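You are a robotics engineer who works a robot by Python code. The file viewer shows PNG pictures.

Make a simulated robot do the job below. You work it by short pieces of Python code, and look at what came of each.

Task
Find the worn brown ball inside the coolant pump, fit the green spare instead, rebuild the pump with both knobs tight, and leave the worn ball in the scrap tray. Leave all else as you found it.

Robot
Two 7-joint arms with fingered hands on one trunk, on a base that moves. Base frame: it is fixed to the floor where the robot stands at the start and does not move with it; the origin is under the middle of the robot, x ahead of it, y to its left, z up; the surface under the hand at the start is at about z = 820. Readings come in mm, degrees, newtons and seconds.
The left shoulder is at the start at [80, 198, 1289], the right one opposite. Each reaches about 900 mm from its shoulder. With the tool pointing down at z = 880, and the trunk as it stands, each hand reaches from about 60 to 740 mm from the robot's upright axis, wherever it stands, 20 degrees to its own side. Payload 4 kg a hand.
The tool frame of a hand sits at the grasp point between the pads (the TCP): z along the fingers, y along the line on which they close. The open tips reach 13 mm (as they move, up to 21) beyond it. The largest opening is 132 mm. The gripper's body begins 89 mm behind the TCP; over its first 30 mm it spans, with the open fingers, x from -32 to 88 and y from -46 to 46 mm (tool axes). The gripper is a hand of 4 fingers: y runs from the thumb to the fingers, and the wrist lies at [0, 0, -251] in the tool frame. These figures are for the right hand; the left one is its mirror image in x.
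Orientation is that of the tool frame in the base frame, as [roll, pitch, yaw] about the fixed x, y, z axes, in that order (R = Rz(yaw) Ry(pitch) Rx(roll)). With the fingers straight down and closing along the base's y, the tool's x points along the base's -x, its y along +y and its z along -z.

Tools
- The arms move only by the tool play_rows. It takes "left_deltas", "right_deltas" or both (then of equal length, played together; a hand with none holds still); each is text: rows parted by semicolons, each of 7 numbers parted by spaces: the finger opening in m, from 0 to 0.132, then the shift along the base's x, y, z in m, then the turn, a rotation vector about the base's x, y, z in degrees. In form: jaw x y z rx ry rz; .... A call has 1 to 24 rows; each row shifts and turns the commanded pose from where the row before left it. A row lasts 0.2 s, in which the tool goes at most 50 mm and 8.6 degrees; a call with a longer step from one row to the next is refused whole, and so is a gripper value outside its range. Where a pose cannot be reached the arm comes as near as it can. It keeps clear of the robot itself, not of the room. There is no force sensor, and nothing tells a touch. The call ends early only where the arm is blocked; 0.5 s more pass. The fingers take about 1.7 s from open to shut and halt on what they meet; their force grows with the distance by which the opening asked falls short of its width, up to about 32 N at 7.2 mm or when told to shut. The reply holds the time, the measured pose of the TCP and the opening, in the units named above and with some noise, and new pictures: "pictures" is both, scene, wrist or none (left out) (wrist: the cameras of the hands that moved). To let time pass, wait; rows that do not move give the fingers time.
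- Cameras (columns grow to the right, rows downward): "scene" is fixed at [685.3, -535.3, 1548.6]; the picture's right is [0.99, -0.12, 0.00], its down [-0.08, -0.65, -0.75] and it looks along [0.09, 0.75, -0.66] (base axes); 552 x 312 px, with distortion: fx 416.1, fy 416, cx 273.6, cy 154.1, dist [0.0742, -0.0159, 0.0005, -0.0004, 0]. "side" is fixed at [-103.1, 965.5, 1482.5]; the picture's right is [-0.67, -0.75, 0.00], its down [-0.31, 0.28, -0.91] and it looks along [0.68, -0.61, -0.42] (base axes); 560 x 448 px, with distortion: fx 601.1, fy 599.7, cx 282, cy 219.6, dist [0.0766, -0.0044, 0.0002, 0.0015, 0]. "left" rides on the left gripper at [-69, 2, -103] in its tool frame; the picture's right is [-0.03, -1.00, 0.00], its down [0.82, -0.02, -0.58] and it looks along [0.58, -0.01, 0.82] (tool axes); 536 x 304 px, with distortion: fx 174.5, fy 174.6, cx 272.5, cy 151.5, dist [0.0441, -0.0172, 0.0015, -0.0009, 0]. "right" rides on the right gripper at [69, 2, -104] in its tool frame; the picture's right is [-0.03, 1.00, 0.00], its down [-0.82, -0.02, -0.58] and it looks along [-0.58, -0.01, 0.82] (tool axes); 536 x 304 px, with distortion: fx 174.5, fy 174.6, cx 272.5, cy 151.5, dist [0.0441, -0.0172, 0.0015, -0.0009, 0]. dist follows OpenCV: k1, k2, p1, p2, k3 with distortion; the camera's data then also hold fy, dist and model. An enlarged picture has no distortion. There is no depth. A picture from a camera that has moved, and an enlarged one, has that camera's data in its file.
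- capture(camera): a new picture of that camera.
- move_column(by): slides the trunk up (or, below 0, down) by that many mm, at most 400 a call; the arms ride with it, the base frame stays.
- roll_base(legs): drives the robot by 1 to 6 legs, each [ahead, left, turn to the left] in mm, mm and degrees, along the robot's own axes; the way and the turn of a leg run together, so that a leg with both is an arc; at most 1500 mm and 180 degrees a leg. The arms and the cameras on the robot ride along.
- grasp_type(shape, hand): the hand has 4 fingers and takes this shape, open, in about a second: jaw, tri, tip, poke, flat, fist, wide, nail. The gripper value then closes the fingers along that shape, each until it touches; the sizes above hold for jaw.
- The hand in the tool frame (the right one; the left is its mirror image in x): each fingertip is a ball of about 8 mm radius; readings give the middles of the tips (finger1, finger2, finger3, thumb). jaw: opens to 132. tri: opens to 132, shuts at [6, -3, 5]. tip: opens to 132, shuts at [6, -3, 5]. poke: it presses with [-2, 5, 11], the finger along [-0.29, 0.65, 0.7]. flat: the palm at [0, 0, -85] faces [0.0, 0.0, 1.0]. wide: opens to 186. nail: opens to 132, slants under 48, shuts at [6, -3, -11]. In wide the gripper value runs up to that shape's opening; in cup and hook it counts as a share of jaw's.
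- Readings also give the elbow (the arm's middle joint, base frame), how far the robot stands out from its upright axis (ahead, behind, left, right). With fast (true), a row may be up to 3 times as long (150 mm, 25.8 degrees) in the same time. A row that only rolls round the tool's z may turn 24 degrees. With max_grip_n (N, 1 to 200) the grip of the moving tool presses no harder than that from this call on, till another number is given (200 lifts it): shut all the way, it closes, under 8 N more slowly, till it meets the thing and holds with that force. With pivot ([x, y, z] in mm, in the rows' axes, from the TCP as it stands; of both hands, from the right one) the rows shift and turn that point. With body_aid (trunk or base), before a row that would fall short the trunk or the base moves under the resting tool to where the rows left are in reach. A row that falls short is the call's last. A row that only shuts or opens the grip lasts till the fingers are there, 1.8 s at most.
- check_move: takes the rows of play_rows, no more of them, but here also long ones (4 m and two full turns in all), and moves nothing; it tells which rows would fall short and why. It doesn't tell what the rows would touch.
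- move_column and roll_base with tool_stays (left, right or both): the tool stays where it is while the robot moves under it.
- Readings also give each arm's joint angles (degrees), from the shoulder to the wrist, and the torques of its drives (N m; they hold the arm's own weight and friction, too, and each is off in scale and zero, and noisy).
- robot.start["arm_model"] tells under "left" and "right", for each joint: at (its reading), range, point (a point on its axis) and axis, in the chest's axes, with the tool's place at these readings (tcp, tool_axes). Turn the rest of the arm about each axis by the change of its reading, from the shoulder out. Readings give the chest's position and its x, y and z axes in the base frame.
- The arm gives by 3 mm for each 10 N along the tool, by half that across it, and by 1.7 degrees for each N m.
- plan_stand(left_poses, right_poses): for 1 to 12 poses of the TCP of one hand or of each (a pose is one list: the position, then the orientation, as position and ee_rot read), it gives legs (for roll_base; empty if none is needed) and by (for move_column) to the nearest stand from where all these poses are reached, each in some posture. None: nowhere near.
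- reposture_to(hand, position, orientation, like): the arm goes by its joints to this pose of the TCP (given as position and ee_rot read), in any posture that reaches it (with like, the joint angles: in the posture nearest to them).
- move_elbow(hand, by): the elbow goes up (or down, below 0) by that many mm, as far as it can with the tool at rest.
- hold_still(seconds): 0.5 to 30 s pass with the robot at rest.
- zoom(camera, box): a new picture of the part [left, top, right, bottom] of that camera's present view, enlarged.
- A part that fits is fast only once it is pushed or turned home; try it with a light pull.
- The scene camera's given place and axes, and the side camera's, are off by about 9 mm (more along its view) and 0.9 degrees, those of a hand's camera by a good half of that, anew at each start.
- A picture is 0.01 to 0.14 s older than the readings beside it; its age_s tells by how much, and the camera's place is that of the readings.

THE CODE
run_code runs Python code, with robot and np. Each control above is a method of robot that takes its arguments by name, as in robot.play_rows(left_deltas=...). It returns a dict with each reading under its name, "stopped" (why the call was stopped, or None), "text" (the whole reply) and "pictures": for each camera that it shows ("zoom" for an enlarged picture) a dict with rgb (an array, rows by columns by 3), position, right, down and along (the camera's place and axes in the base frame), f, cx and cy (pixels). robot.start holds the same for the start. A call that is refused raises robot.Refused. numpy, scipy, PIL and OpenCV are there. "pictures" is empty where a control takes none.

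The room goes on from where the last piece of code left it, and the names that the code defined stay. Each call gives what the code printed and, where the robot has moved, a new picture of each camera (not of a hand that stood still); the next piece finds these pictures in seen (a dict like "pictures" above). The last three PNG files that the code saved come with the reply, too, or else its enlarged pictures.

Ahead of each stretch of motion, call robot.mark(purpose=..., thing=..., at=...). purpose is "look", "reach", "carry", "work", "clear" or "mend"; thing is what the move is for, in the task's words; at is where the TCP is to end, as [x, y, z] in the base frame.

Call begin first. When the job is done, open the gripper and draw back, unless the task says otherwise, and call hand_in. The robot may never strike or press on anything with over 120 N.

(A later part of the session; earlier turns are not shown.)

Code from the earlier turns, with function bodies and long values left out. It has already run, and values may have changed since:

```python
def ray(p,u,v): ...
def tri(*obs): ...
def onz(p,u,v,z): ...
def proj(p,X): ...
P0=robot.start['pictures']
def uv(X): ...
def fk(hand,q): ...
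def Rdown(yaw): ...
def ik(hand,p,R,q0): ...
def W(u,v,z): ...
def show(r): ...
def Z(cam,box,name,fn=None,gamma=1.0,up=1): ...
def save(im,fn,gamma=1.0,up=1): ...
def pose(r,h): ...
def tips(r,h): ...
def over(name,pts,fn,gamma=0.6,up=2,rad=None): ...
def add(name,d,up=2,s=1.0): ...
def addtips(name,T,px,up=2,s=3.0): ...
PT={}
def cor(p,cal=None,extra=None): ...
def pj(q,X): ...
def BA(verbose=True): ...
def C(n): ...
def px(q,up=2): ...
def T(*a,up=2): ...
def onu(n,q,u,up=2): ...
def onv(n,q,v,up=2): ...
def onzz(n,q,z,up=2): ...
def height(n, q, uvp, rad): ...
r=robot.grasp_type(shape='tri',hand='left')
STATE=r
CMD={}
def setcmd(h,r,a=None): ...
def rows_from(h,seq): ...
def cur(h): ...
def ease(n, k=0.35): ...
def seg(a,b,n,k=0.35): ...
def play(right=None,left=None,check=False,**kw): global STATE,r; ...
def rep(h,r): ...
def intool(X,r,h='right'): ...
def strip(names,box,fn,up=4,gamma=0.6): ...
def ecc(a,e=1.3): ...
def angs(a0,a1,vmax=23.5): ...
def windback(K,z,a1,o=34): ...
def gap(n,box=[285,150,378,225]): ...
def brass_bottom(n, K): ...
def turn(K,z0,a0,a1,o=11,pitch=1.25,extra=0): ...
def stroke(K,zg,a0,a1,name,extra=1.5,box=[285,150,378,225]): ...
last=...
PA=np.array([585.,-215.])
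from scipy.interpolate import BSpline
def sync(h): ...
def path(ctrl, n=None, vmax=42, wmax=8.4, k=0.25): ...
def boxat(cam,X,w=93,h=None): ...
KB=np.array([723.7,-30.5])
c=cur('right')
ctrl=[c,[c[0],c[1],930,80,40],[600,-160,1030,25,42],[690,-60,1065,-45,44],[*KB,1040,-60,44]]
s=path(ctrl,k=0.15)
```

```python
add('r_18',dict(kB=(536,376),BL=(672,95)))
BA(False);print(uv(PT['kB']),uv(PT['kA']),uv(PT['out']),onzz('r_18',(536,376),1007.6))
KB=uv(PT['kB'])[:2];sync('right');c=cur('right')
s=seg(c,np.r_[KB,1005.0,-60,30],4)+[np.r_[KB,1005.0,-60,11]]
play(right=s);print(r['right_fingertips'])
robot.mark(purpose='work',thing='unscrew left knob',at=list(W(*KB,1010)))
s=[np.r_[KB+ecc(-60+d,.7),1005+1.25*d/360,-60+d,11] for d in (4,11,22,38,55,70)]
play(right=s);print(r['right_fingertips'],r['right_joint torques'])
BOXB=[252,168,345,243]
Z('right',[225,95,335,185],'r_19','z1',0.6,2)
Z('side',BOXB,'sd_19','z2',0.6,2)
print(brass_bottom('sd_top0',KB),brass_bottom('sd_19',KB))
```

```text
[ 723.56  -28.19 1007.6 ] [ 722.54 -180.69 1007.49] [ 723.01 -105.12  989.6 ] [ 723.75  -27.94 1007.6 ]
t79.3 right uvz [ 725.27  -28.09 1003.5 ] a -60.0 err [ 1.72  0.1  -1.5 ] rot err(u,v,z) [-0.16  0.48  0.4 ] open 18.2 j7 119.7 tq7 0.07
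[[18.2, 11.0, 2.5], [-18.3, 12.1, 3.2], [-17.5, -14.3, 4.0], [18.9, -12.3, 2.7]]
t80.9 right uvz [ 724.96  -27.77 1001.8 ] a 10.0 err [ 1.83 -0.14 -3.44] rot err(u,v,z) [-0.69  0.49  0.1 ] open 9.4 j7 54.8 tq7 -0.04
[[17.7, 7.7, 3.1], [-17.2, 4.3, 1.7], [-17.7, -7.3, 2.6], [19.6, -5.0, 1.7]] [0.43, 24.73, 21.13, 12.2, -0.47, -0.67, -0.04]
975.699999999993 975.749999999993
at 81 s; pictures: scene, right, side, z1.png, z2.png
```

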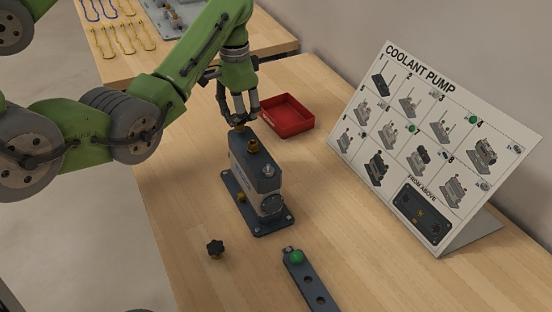

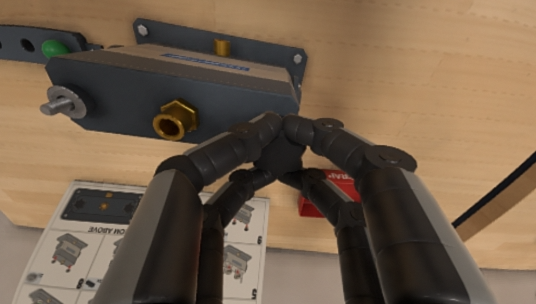

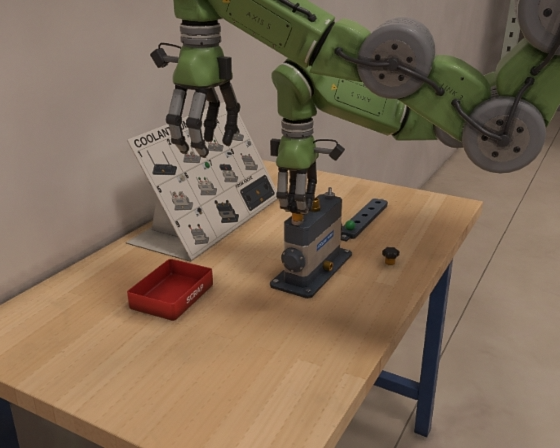

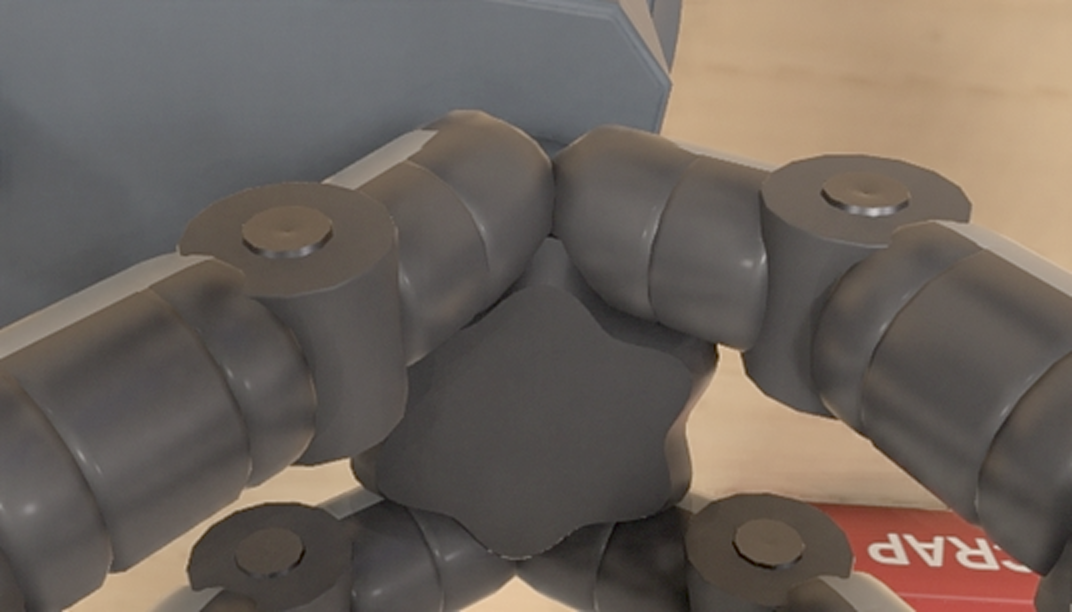

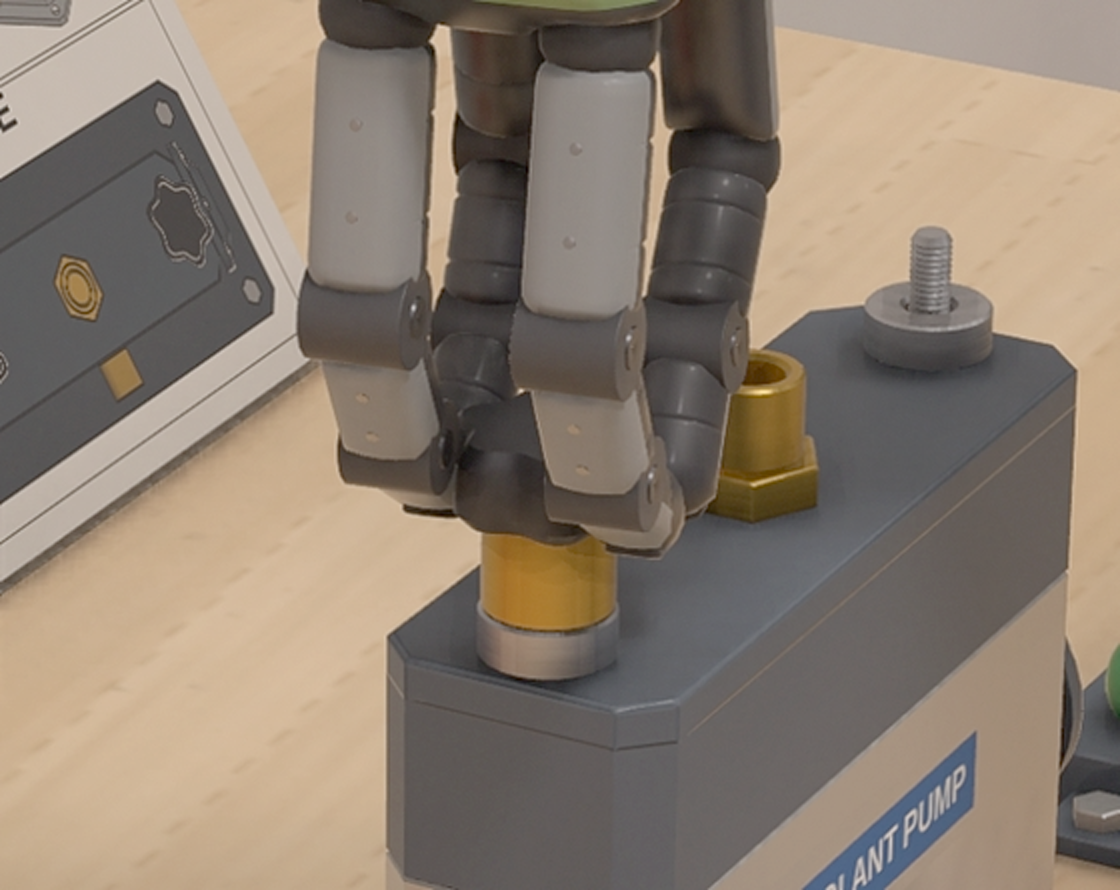

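```python
c=cur('right')
s=[np.r_[KB+ecc(10+d,.7),1004.5+1.25*d/360,10+d,11] for d in (10,32,55,78,90)]
play(right=s);print(r['right_fingertips'],r['right_joint torques'])
Z('right',[225,95,335,185],'r_20','z1',0.6,2)
Z('side',BOXB,'sd_20')
strip(['sd_19','sd_20'],[205,190,350,350],'z2')
print(brass_bottom('sd_20',KB))
```

```text
t82.5 right uvz [ 726.5   -28.52 1004.8 ] a 100.0 err [ 3.5   0.09 -0.01] rot err(u,v,z) [-0.16 -0.84  0.3 ] open 12.5 j7 -28.6 tq7 -0.07
[[17.8, 11.4, 4.3], [-17.8, 8.8, 4.2], [-18.1, -10.2, 3.3], [18.8, -10.5, 4.4]] [0.6, 20.69, 18.75, 10.33, -0.51, 0.34, -0.07]
975.8999999999928
at 82 s; pictures: scene, right, side, z1.png, z2.png
```

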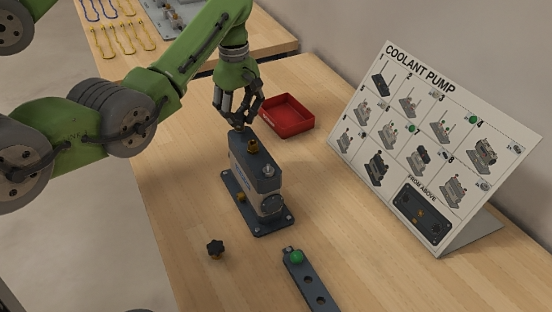

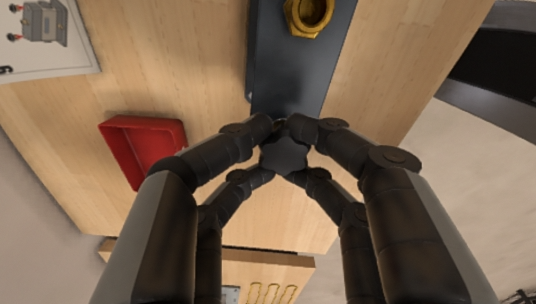

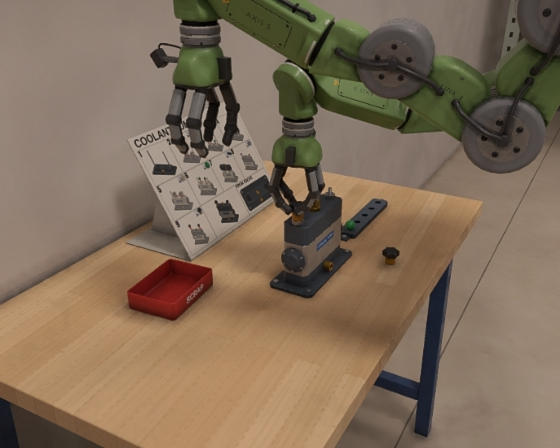

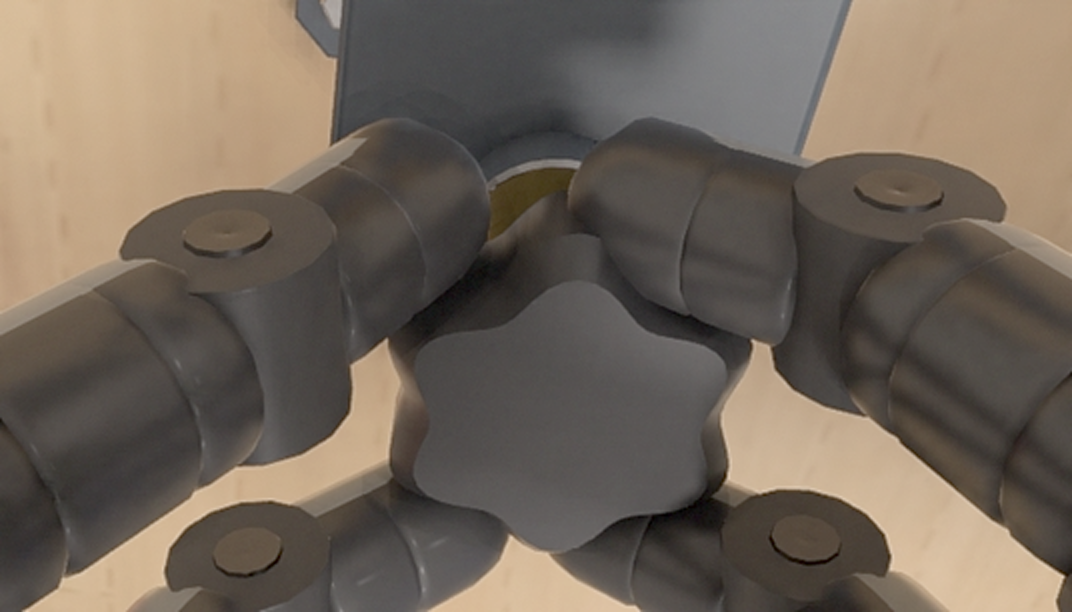

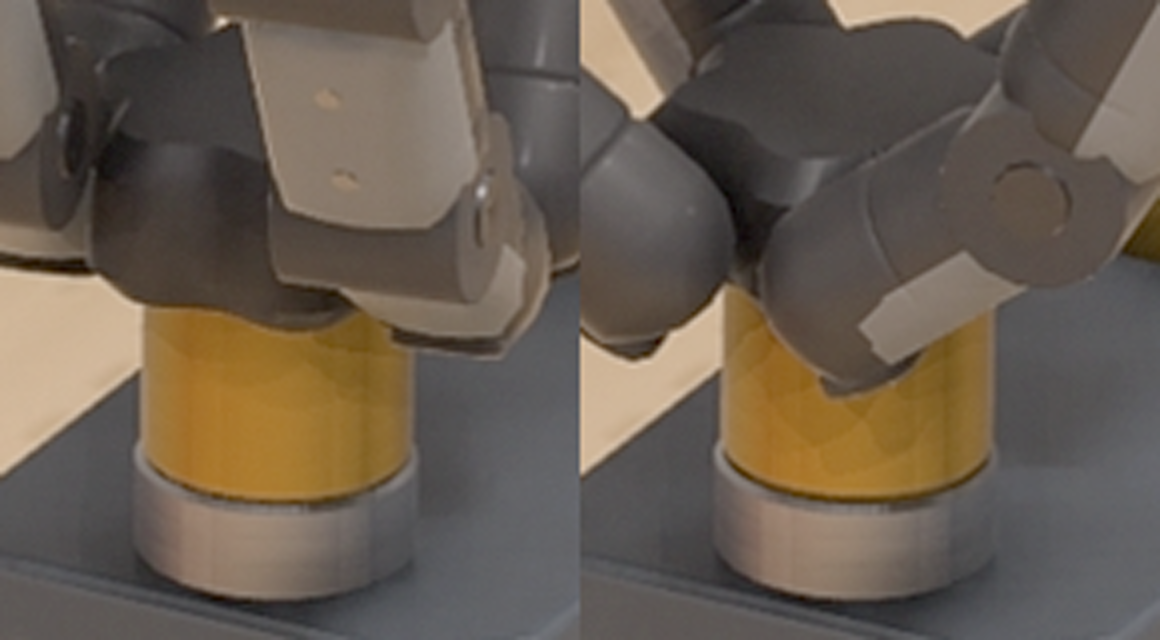

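```python
CMD['right']['p']=CMD['right']['p']+[2.0,0,0]
KB=np.array([723.6,-28.6])
s=[np.r_[KB+ecc(a,.7),1005.3+1.25*(a-100)/360,a,11] for a in angs(100,225)]
play(right=s);print(r['right_fingertips'],r['right_joint torques'])
Z('side',BOXB,'sd_21');last=brass_bottom('sd_21',KB);print(last)
Z('right',[225,95,335,185],'r_21','z1',0.6,2)
s=windback(KB,1005.8+last-975.7,-75);play(right=s)
Z('right',[225,95,335,185],'r_22','z2',0.6,2)
```

```text
Traceback (most recent call last):
  File "code37", line 5, in <module>
    play(right=s);print(r['right_fingertips'],r['right_joint torques'])
    ~~~~^^^^^^^^^
  File "code16", line 30, in play
    r=robot.play_rows(**args,**kw);STATE=r;LOG.append((args,kw,{k:v for k,v in r.items() if k not in('pictures','text')}))
Refused: row 1 steps farther than a row can; nothing moved
at 82 s; pictures: scene, side
```

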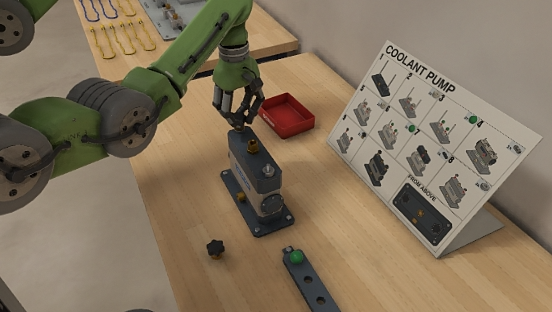

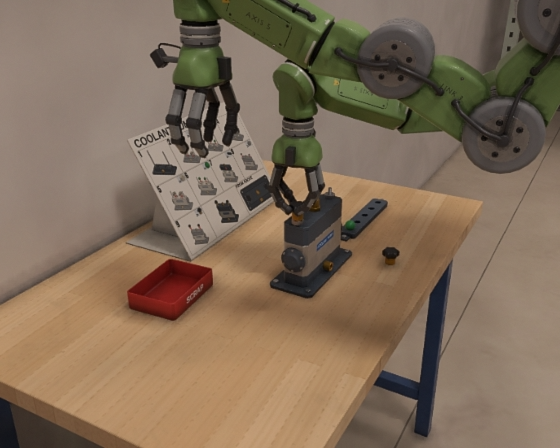

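```python
def blend(s,h='right',m=3):
    # spread the jump from the present aim over the first m rows
    d=cur(h)[:3]-np.array(s[0][:3]);out=[]
    for i,x in enumerate(s):
        x=np.array(x,float);x[:3]+=d*max(0,1-(i+1)/m);out.append(x)
    return out
s=blend([np.r_[KB+ecc(a,.7),1005.3+1.25*(a-100)/360,a,11] for a in angs(100,225)])
play(right=s);print(r['right_fingertips'],r['right_joint torques'])
Z('side',BOXB,'sd_21');last=brass_bottom('sd_21',KB);print(last)
Z('right',[225,95,335,185],'r_21','z1',0.6,2)
s=windback(KB,1005.8+last-975.7,-75);play(right=s)
Z('right',[225,95,335,185],'r_22','z2',0.6,2)
```

```text
t84.4 right uvz [ 723.21  -28.54 1004.1 ] a 225.0 err [-1.05  0.28 -1.63] rot err(u,v,z) [0.28 0.14 0.5 ] open 12.0 j7 -146.5 tq7 -0.03
[[17.8, 11.4, 4.3], [-17.8, 8.8, 4.2], [-18.3, -11.8, 3.8], [18.9, -13.2, 3.9]] [2.89, 21.58, 19.8, 11.11, -1.55, -1.07, -0.03]
976.2499999999925
t88.5 right uvz [ 722.86  -28.94 1009.2 ] a -75.0 err [-0.74 -0.34  2.85] rot err(u,v,z) [-0.32  0.02  0.2 ] open 26.2 j7 130.3 tq7 0.07
at 88 s; pictures: scene, right, side, z1.png, z2.png
```

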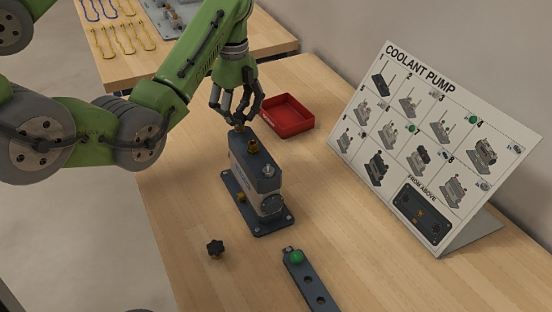

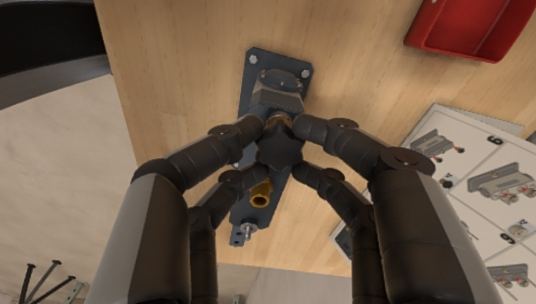

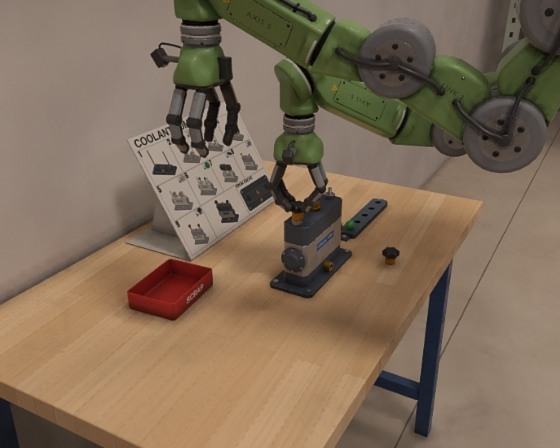

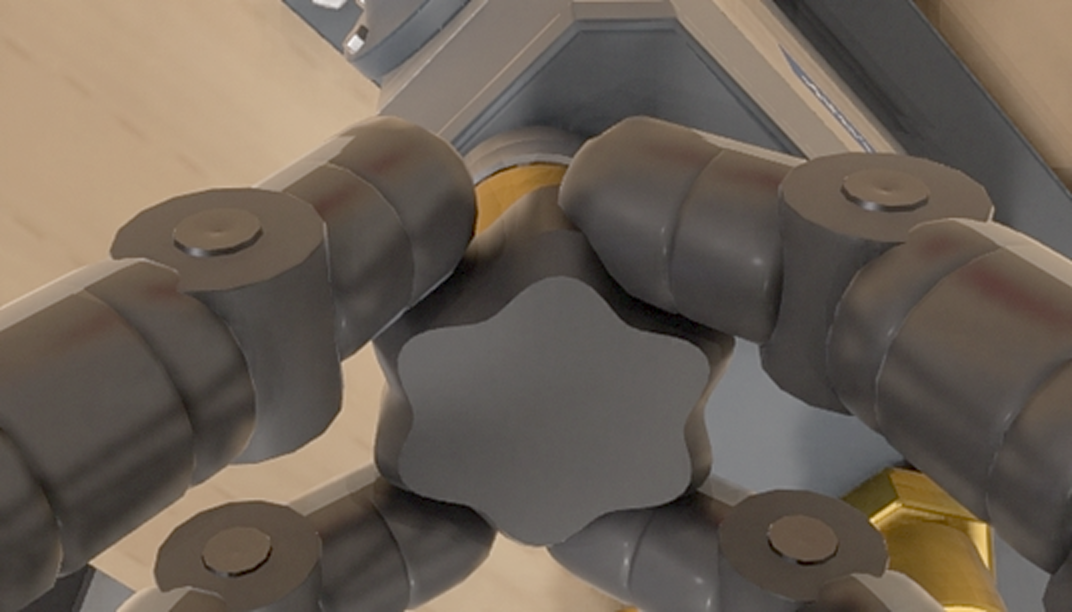

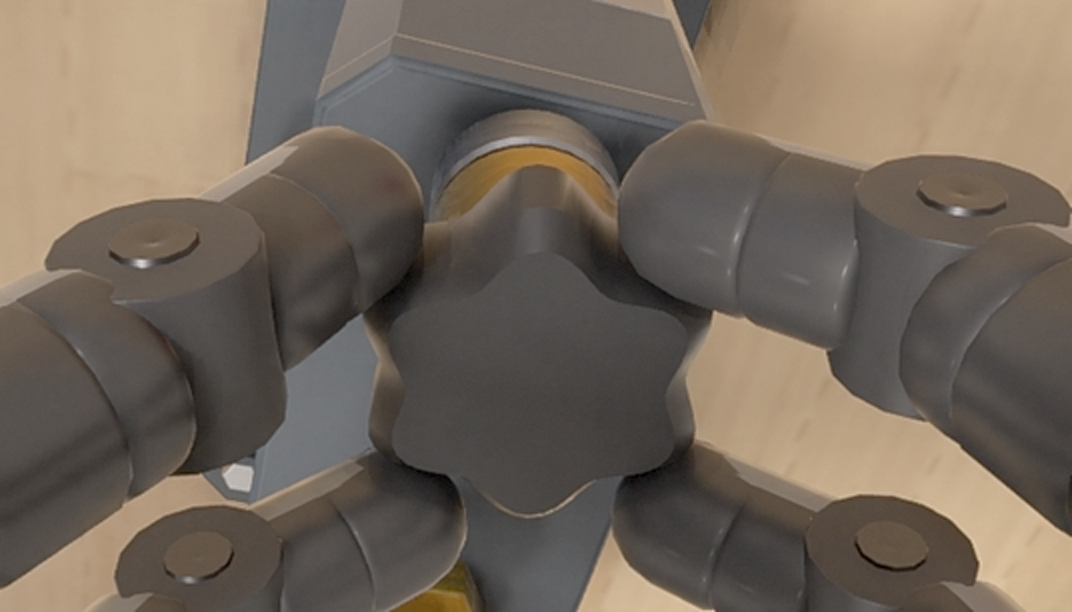

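```python
def grip_at(K,z,o=11):
    sync('right');c=cur('right');e=np.r_[K,z]-c[:3]
    s=[]
    if np.linalg.norm(e)>0.9: s.append(np.r_[K,z,c[3],c[4]])
    s.append(np.r_[K,z,c[3],o] if s else np.r_[c[:4],o]);play(right=s)
k=23
for i in range(3):
    zg=1005.6+last-975.6
    if i>0: play(right=windback(KB,zg,-75))
    grip_at(KB,zg)
    play(right=blend(turn(KB,zg,-75,225,extra=1.2)))
    print('   tips',r['right_fingertips'],r['right_joint torques'])
    n='sd_%d'%k;k+=1;Z('side',BOXB,n);b=brass_bottom(n,KB);d=b-last;last=b;print('   brass',b)
    if r['stopped'] or abs(d-1.04)>0.45 or r['right_opening']<8: print('change',d);break
Z('right',[225,95,335,185],'r_23','z1',0.6,2)
strip(['sd_21',n],[205,170,350,350],'z2')
```

```text
t90.3 right uvz [ 723.3   -28.89 1005.2 ] a -75.0 err [-0.3  -0.29 -1.05] rot err(u,v,z) [-0.29 -0.08  0.4 ] open 16.7 j7 131.5 tq7 0.01
t93.6 right uvz [ 724.65  -29.57 1006.2 ] a 225.0 err [-0.18 -0.57 -2.29] rot err(u,v,z) [-0.   -0.14  0.1 ] open 15.9 j7 -147.8 tq7 0.03
   tips [[18.4, 12.5, 3.6], [-18.2, 12.7, 3.7], [-18.3, -14.3, 3.7], [20.4, -11.4, 2.3]] [-0.08, 15.49, 14.66, 7.67, -0.08, 0.43, 0.03]
   brass 977.2999999999915
t98.5 right uvz [ 723.05  -29.01 1005.9 ] a -75.0 err [-0.55 -0.41 -1.4 ] rot err(u,v,z) [-0.17  0.26 -0.  ] open 28.2 j7 130.5 tq7 -0.05
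t100.3 right uvz [ 723.83  -29.49 1006.8 ] a -75.0 err [ 0.23 -0.89 -0.5 ] rot err(u,v,z) [-0.17  0.26 -0.  ] open 17.4 j7 130.3 tq7 0.07
t103.6 right uvz [ 723.8   -29.59 1007.1 ] a 225.0 err [-1.04 -0.59 -2.44] rot err(u,v,z) [0.07 0.21 0.4 ] open 16.4 j7 -148.9 tq7 -0.01
   tips [[18.3, 14.1, 3.5], [-18.3, 10.5, 2.7], [-18.3, -12.0, 3.0], [20.2, -12.0, 2.5]] [0.41, 21.4, 19.71, 10.93, -0.34, -0.71, -0.01]
   brass 978.3499999999906
t108.3 right uvz [ 723.26  -29.3  1007.2 ] a -75.0 err [-0.34 -0.7  -1.15] rot err(u,v,z) [-0.2   0.36  0.4 ] open 28.9 j7 128.8 tq7 0.07
t110.1 right uvz [ 723.94  -28.26 1007.9 ] a -75.0 err [ 0.34  0.34 -0.45] rot err(u,v,z) [-0.17  0.26 -0.  ] open 17.8 j7 129.4 tq7 0.06
t113.4 right uvz [ 725.93  -28.96 1008.6 ] a 225.0 err [ 1.09  0.05 -1.99] rot err(u,v,z) [-0.21  0.5   0.4 ] open 17.2 j7 -149.6 tq7 -0.03
   tips [[17.8, 12.2, 3.0], [-18.4, 12.4, 4.9], [-17.6, -15.1, 4.4], [19.3, -10.0, 2.8]] [-1.46, 20.98, 19.69, 11.18, 0.63, -0.09, -0.03]
   brass 979.3999999999896
at 113 s; pictures: scene, right, side, z1.png, z2.png
```

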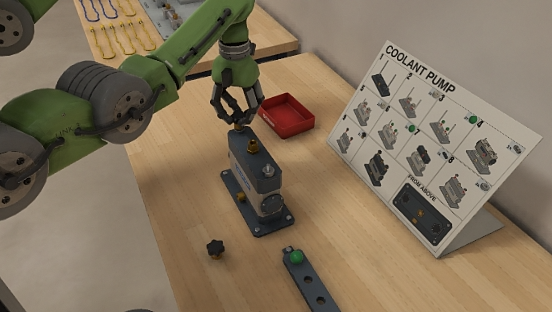

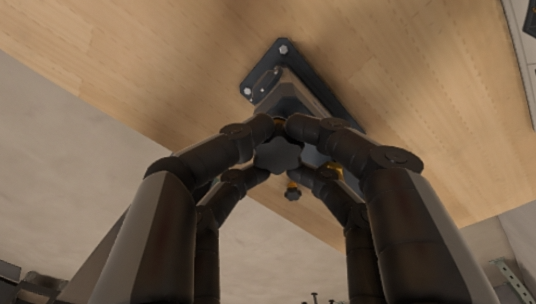

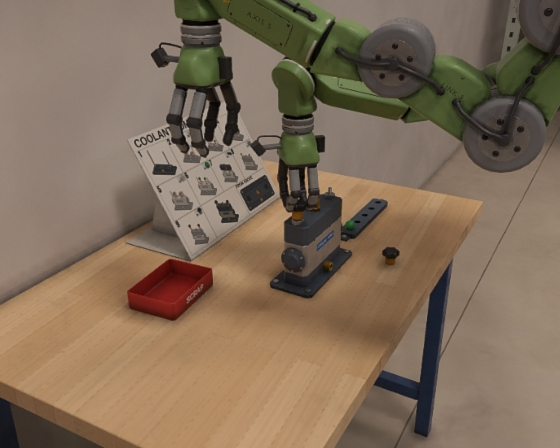

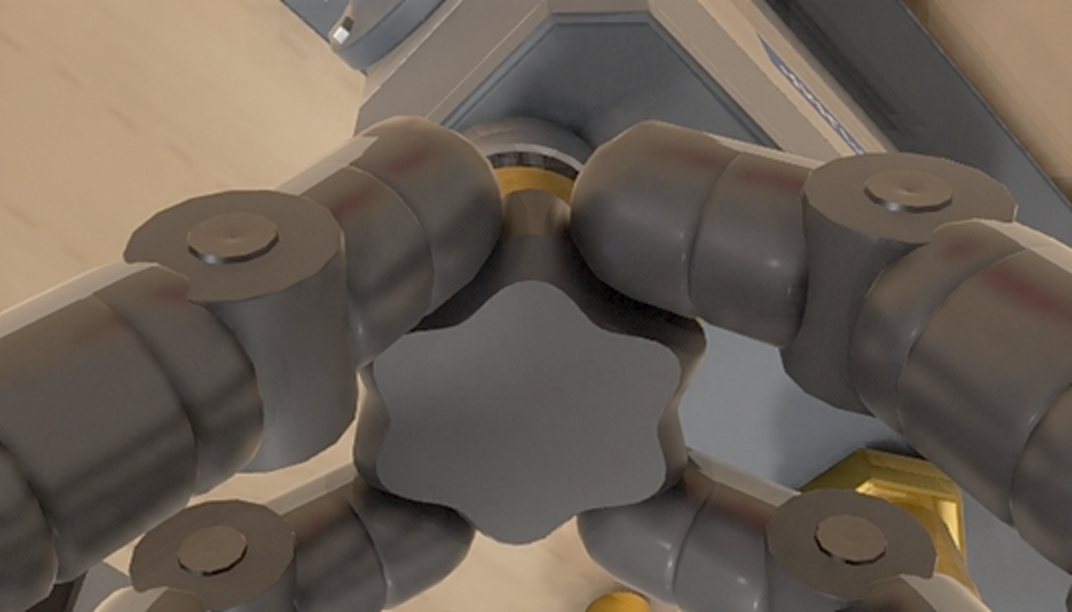

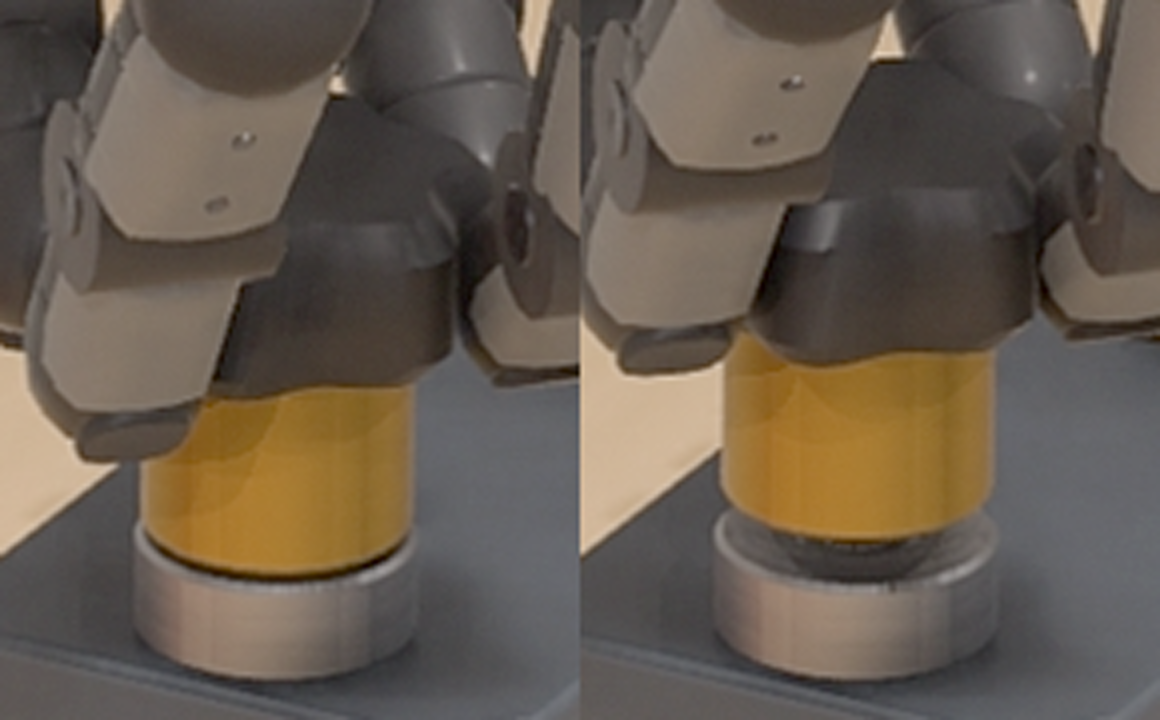

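```python
zg=1005.6+last-975.6
play(right=windback(KB,zg,-75))
grip_at(KB,zg)
play(right=blend(turn(KB,zg,-75,235,extra=1.2)))
print('   tips',r['right_fingertips'],r['right_joint torques'])
n='sd_26';Z('side',BOXB,n);b=brass_bottom(n,KB);print(b,b-last)
Z('right',[225,95,335,185],'r_26','z1',0.6,2)
strip(['sd_25',n],[205,170,350,350],'z2')
```

```text
t117.5 right uvz [ 724.07  -28.2  1011.8 ] a -75.0 err [0.47 0.4  2.4 ] rot err(u,v,z) [-0.2   0.36 -0.2 ] open 26.4 j7 127.5 tq7 0.09
t119.2 right uvz [ 723.95  -27.95 1008.4 ] a -75.0 err [ 0.35  0.65 -1.  ] rot err(u,v,z) [-0.13  0.48 -0.1 ] open 15.9 j7 128.5 tq7 0.03
t122.7 right uvz [ 724.68  -27.67 1012.  ] a 235.0 err [-0.21  1.11  0.32] rot err(u,v,z) [-0.3   0.09  0.2 ] open 15.7 j7 -159.5 tq7 0.07
   tips [[18.4, 10.4, 2.7], [-18.0, 15.6, 3.7], [-18.2, -15.9, 4.0], [20.2, -9.7, 3.0]] [-0.98, 14.19, 12.85, 6.68, 0.41, 0.22, 0.07]
983.6499999999858 4.249999999996135
at 123 s; pictures: scene, right, side, z1.png, z2.png
```

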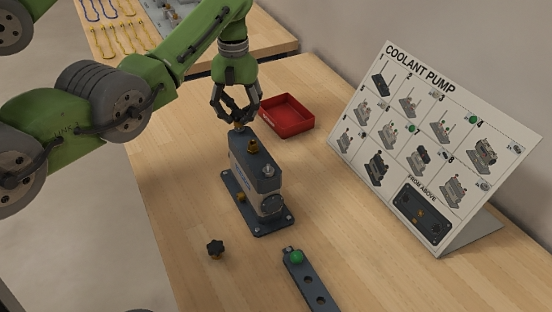

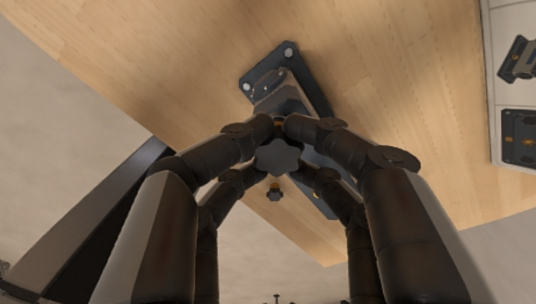

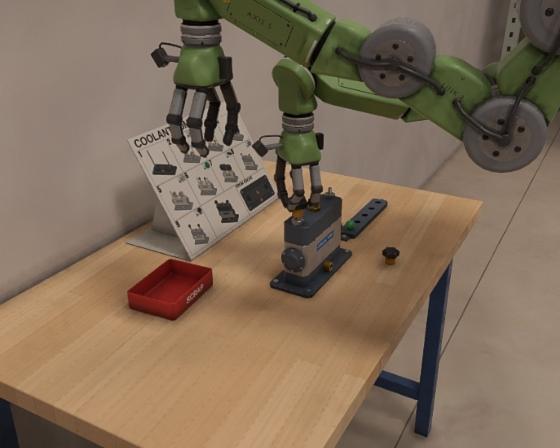

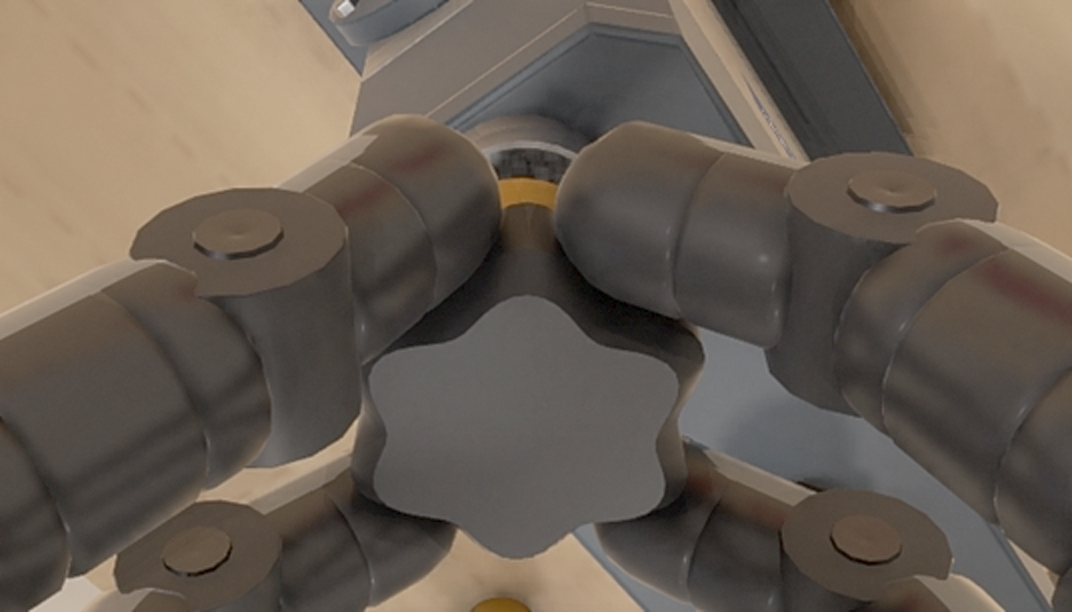

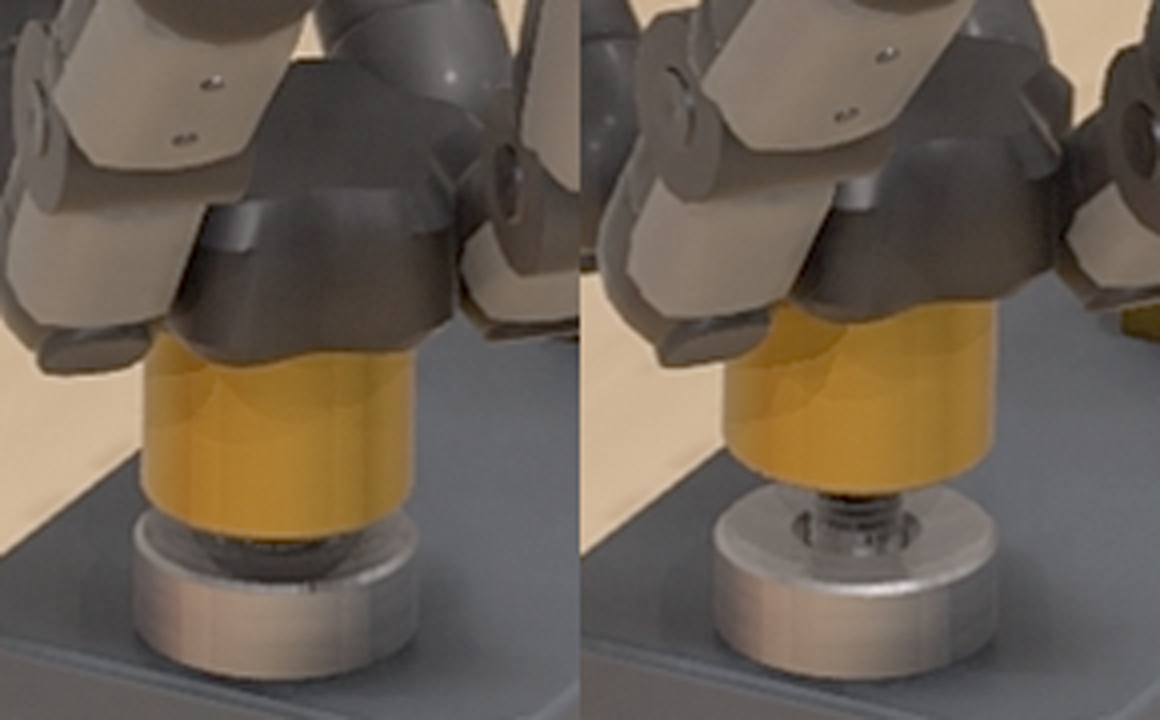

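```python
PB=np.array([585.,-115.])
robot.mark(purpose='carry',thing='left knob to the bench',at=list(W(*PB,849)))
c=cur('right');up=[c+[0,0,d,0,0] for d in (3,9,18)];c=up[-1]
ctrl=[c,c+[0,0,22,-8,0],[650,-60,1050,180,11],[590,-108,1000,135,11],[*PB,920,95,11],[*PB,855,90,11]]
s=up+path(ctrl,k=0.1);print(len(s));print(np.array(s).round()[:10])
play(right=s)
sync('right');c=cur('right')
play(right=[np.r_[c[:2],(c[2]+848.5)/2,c[3:]],np.r_[c[:2],848.5,c[3:]]])
print(r['right_joint torques'])
Z('side',boxat('side',W(*PB,840)),'sd_27','z1',0.6,2)
Z('side',[262,172,360,250],'sd_top1','z2',0.6,2)
Z('scene',[205,110,305,183],'sc_top1','z3',0.6,2)
```

```text
22
[[ 725.  -29. 1015.  235.   11.]
 [ 725.  -29. 1021.  235.   11.]
 [ 725.  -29. 1030.  235.   11.]
 [ 723.  -29. 1037.  232.   11.]
 [ 716.  -33. 1044.  224.   11.]
 [ 705.  -38. 1047.  215.   11.]
 [ 693.  -43. 1048.  207.   11.]
 [ 680.  -49. 1047.  199.   11.]
 [ 668.  -55. 1045.  190.   11.]
 [ 655.  -62. 1041.  182.   11.]]
t128.2 right uvz [ 583.61 -114.63  854.6 ] a 90.0 err [-1.39  0.37 -0.4 ] rot err(u,v,z) [-0.2  0.1 -0.2] open 15.7 j7 -9.1 tq7 0.04
t129.7 right uvz [ 586.11 -114.45  849.3 ] a 90.0 err [2.5  0.18 0.8 ] rot err(u,v,z) [ 0.1 -0.1 -0.2] open 15.7 j7 -8.0 tq7 0.07
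[0.13, 4.13, 6.44, 5.4, 0.04, 0.06, 0.07]
at 130 s; pictures: scene, right, side, z1.png, z2.png, z3.png
```

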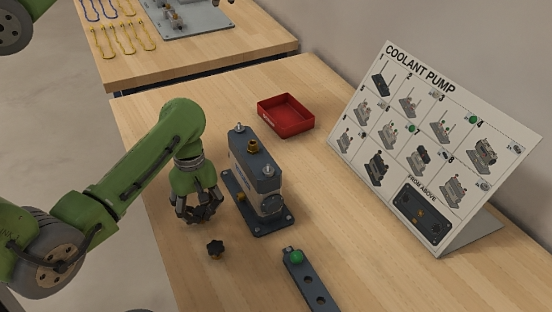

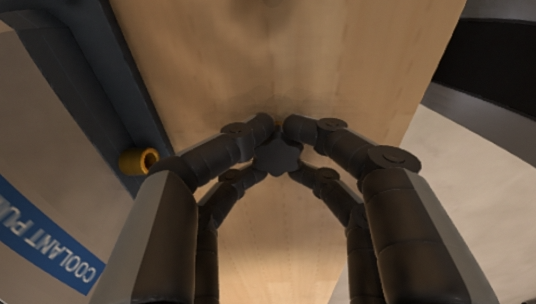

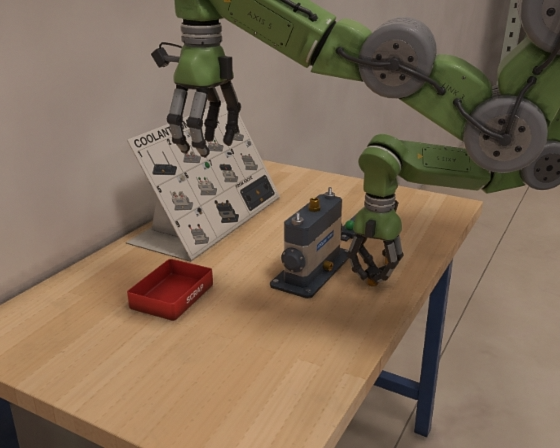

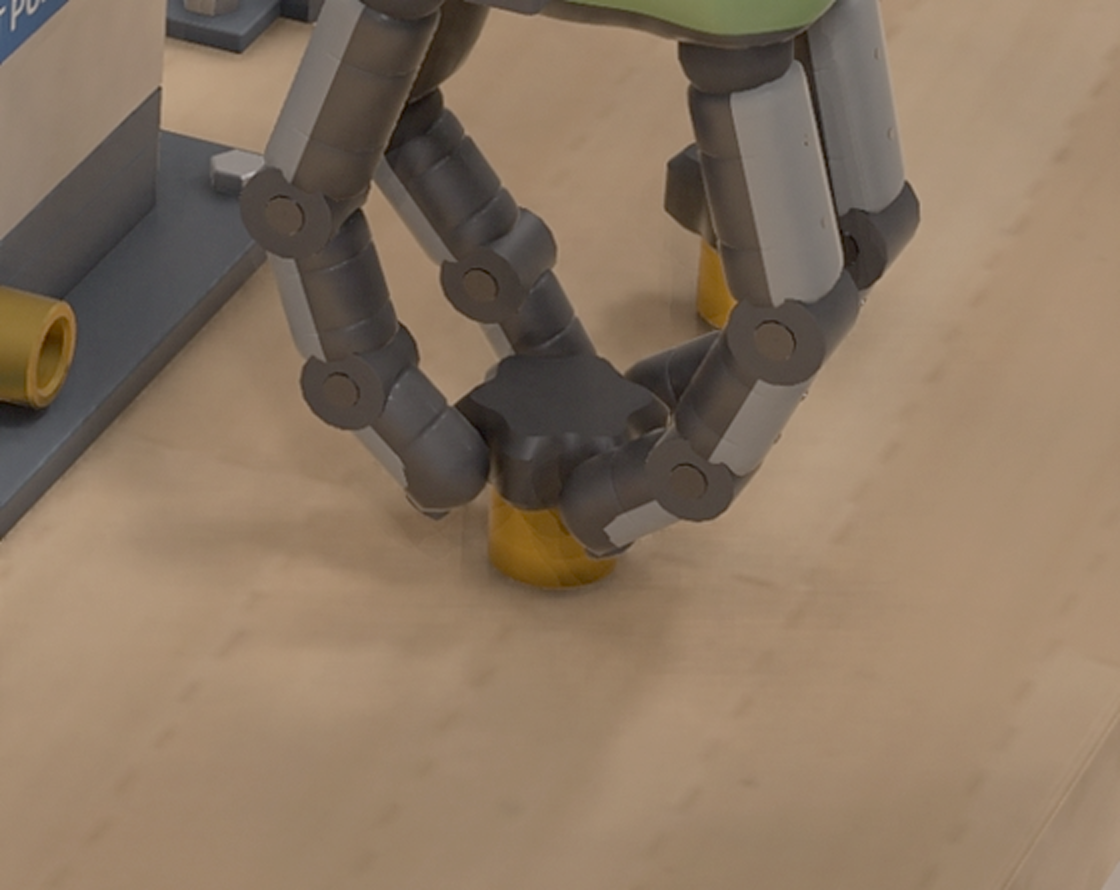

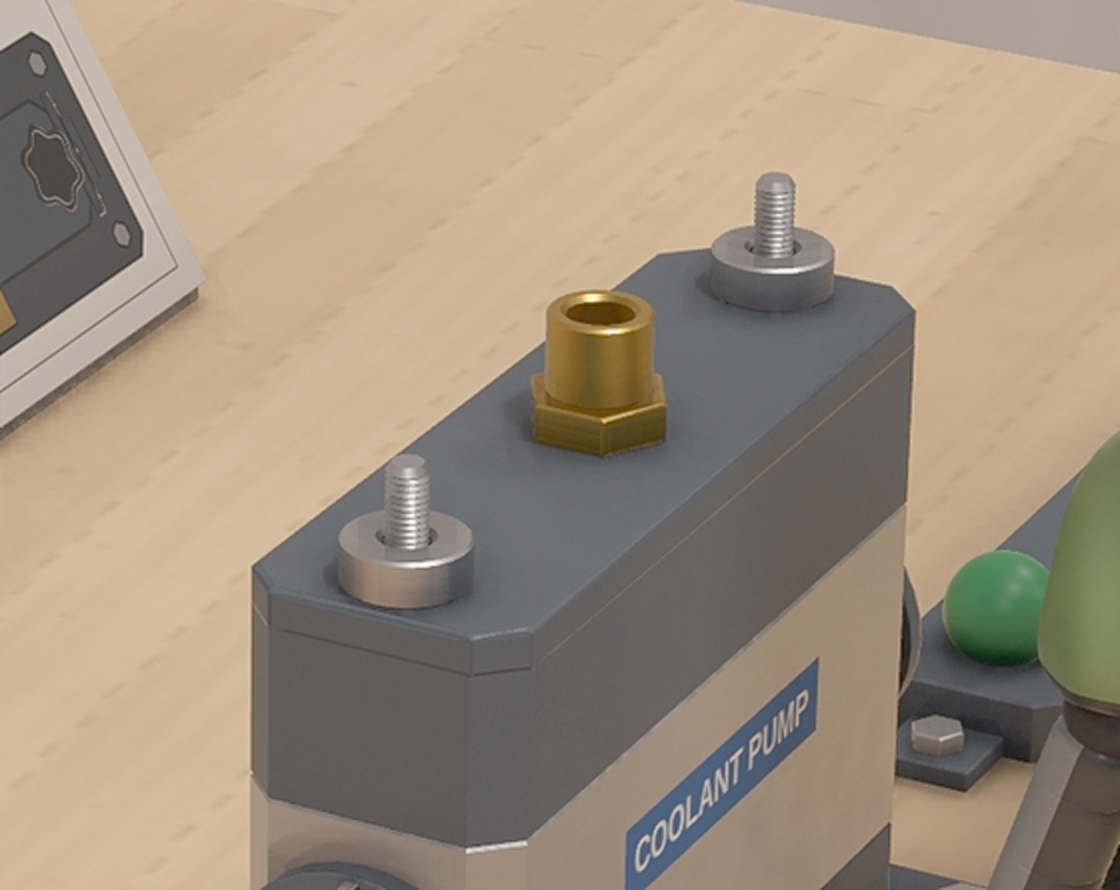

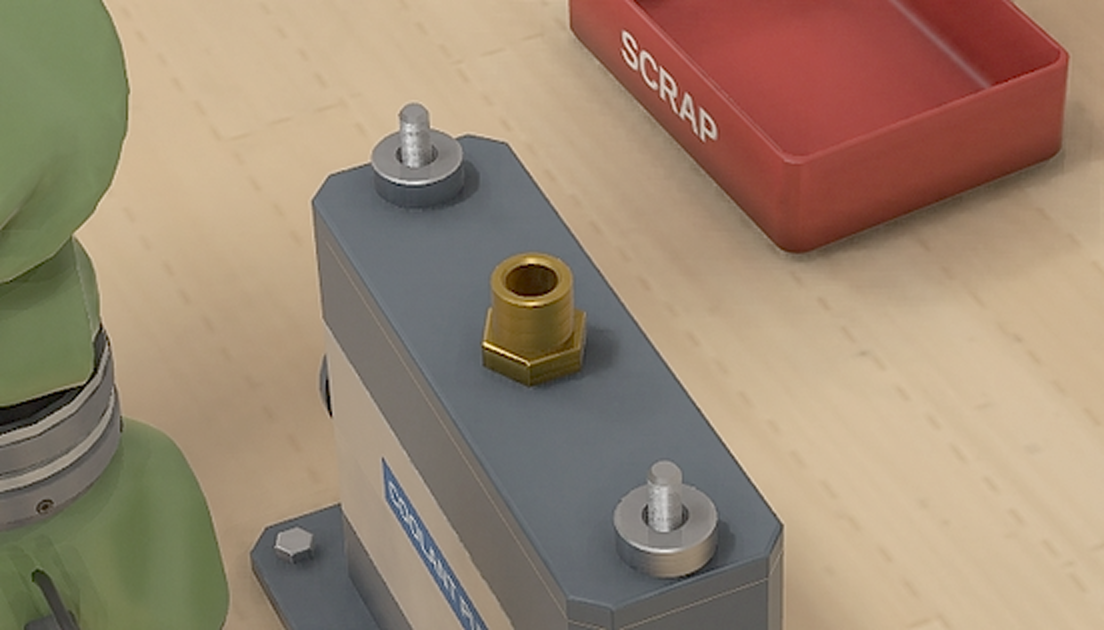

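```python
add('sd_top1',dict(rA=(775,177),rB=(407,461)));add('sc_top1',dict(rA=(665,472),rB=(414,112)))
BA(False);RA=uv(PT['rA']);RB=uv(PT['rB']);print(RA,RB,np.linalg.norm(RA-RB),np.degrees(np.arctan2(*(RA-RB)[:2]*[1,-1])))
PC=(RA+RB)[:2]/2
robot.mark(purpose='clear',thing='left knob',at=list(W(*PB,900)))
sync('right');c=cur('right');c[2]-=0.0
play(right=[np.r_[c[:4],24],np.r_[c[:4],38]]);GB=dict(p=uv(np.array(r['right_position'])),a=90)
Z('right',[225,95,335,185],'r_28')
robot.mark(purpose='reach',thing='pump cover',at=list(W(*PC,953)))
c=cur('right')
ctrl=[c,[c[0],c[1],960,90,44],[600,-110,1045,90,70],[700,-105,1045,90,84],[*PC,1030,90,84],[*PC,985,90,84]]
s=path(ctrl,k=0.2);print(np.array(s).round())
play(right=s)
Z('right',[200,0,360,200],'r_29','z1',0.6,3)
Z('side',[262,160,360,238],'sd_29','z2',0.6,2)
```

```text
[ 722.7  -181.13  989.22] [723.68 -29.15 989.13] 151.98005347751942 -0.37194160895277667
t131.4 right uvz [ 586.4  -114.23  847.2 ] a 90.0 err [ 0.29  0.22 -2.1 ] rot err(u,v,z) [-0.  -0.  -0.2] open 37.3 j7 -8.0 tq7 -0.03
[[ 586. -114.  865.   90.   39.]
 [ 587. -114.  900.   90.   42.]
 [ 589. -114.  939.   90.   46.]
 [ 593. -113.  978.   90.   52.]
 [ 606. -111. 1014.   90.   62.]
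 [ 636. -109. 1038.   90.   73.]
 [ 674. -106. 1043.   90.   80.]
 [ 711. -105. 1033.   90.   83.]
 [ 723. -105. 1001.   90.   84.]
 [ 723. -105.  985.   90.   84.]]
t133.9 right uvz [ 722.77 -103.61  984.6 ] a 90.0 err [-0.42  1.53 -0.4 ] rot err(u,v,z) [-0.1  0.1 -0.3] open 83.2 j7 -32.4 tq7 0.08
at 134 s; pictures: scene, right, side, z1.png, z2.png
```

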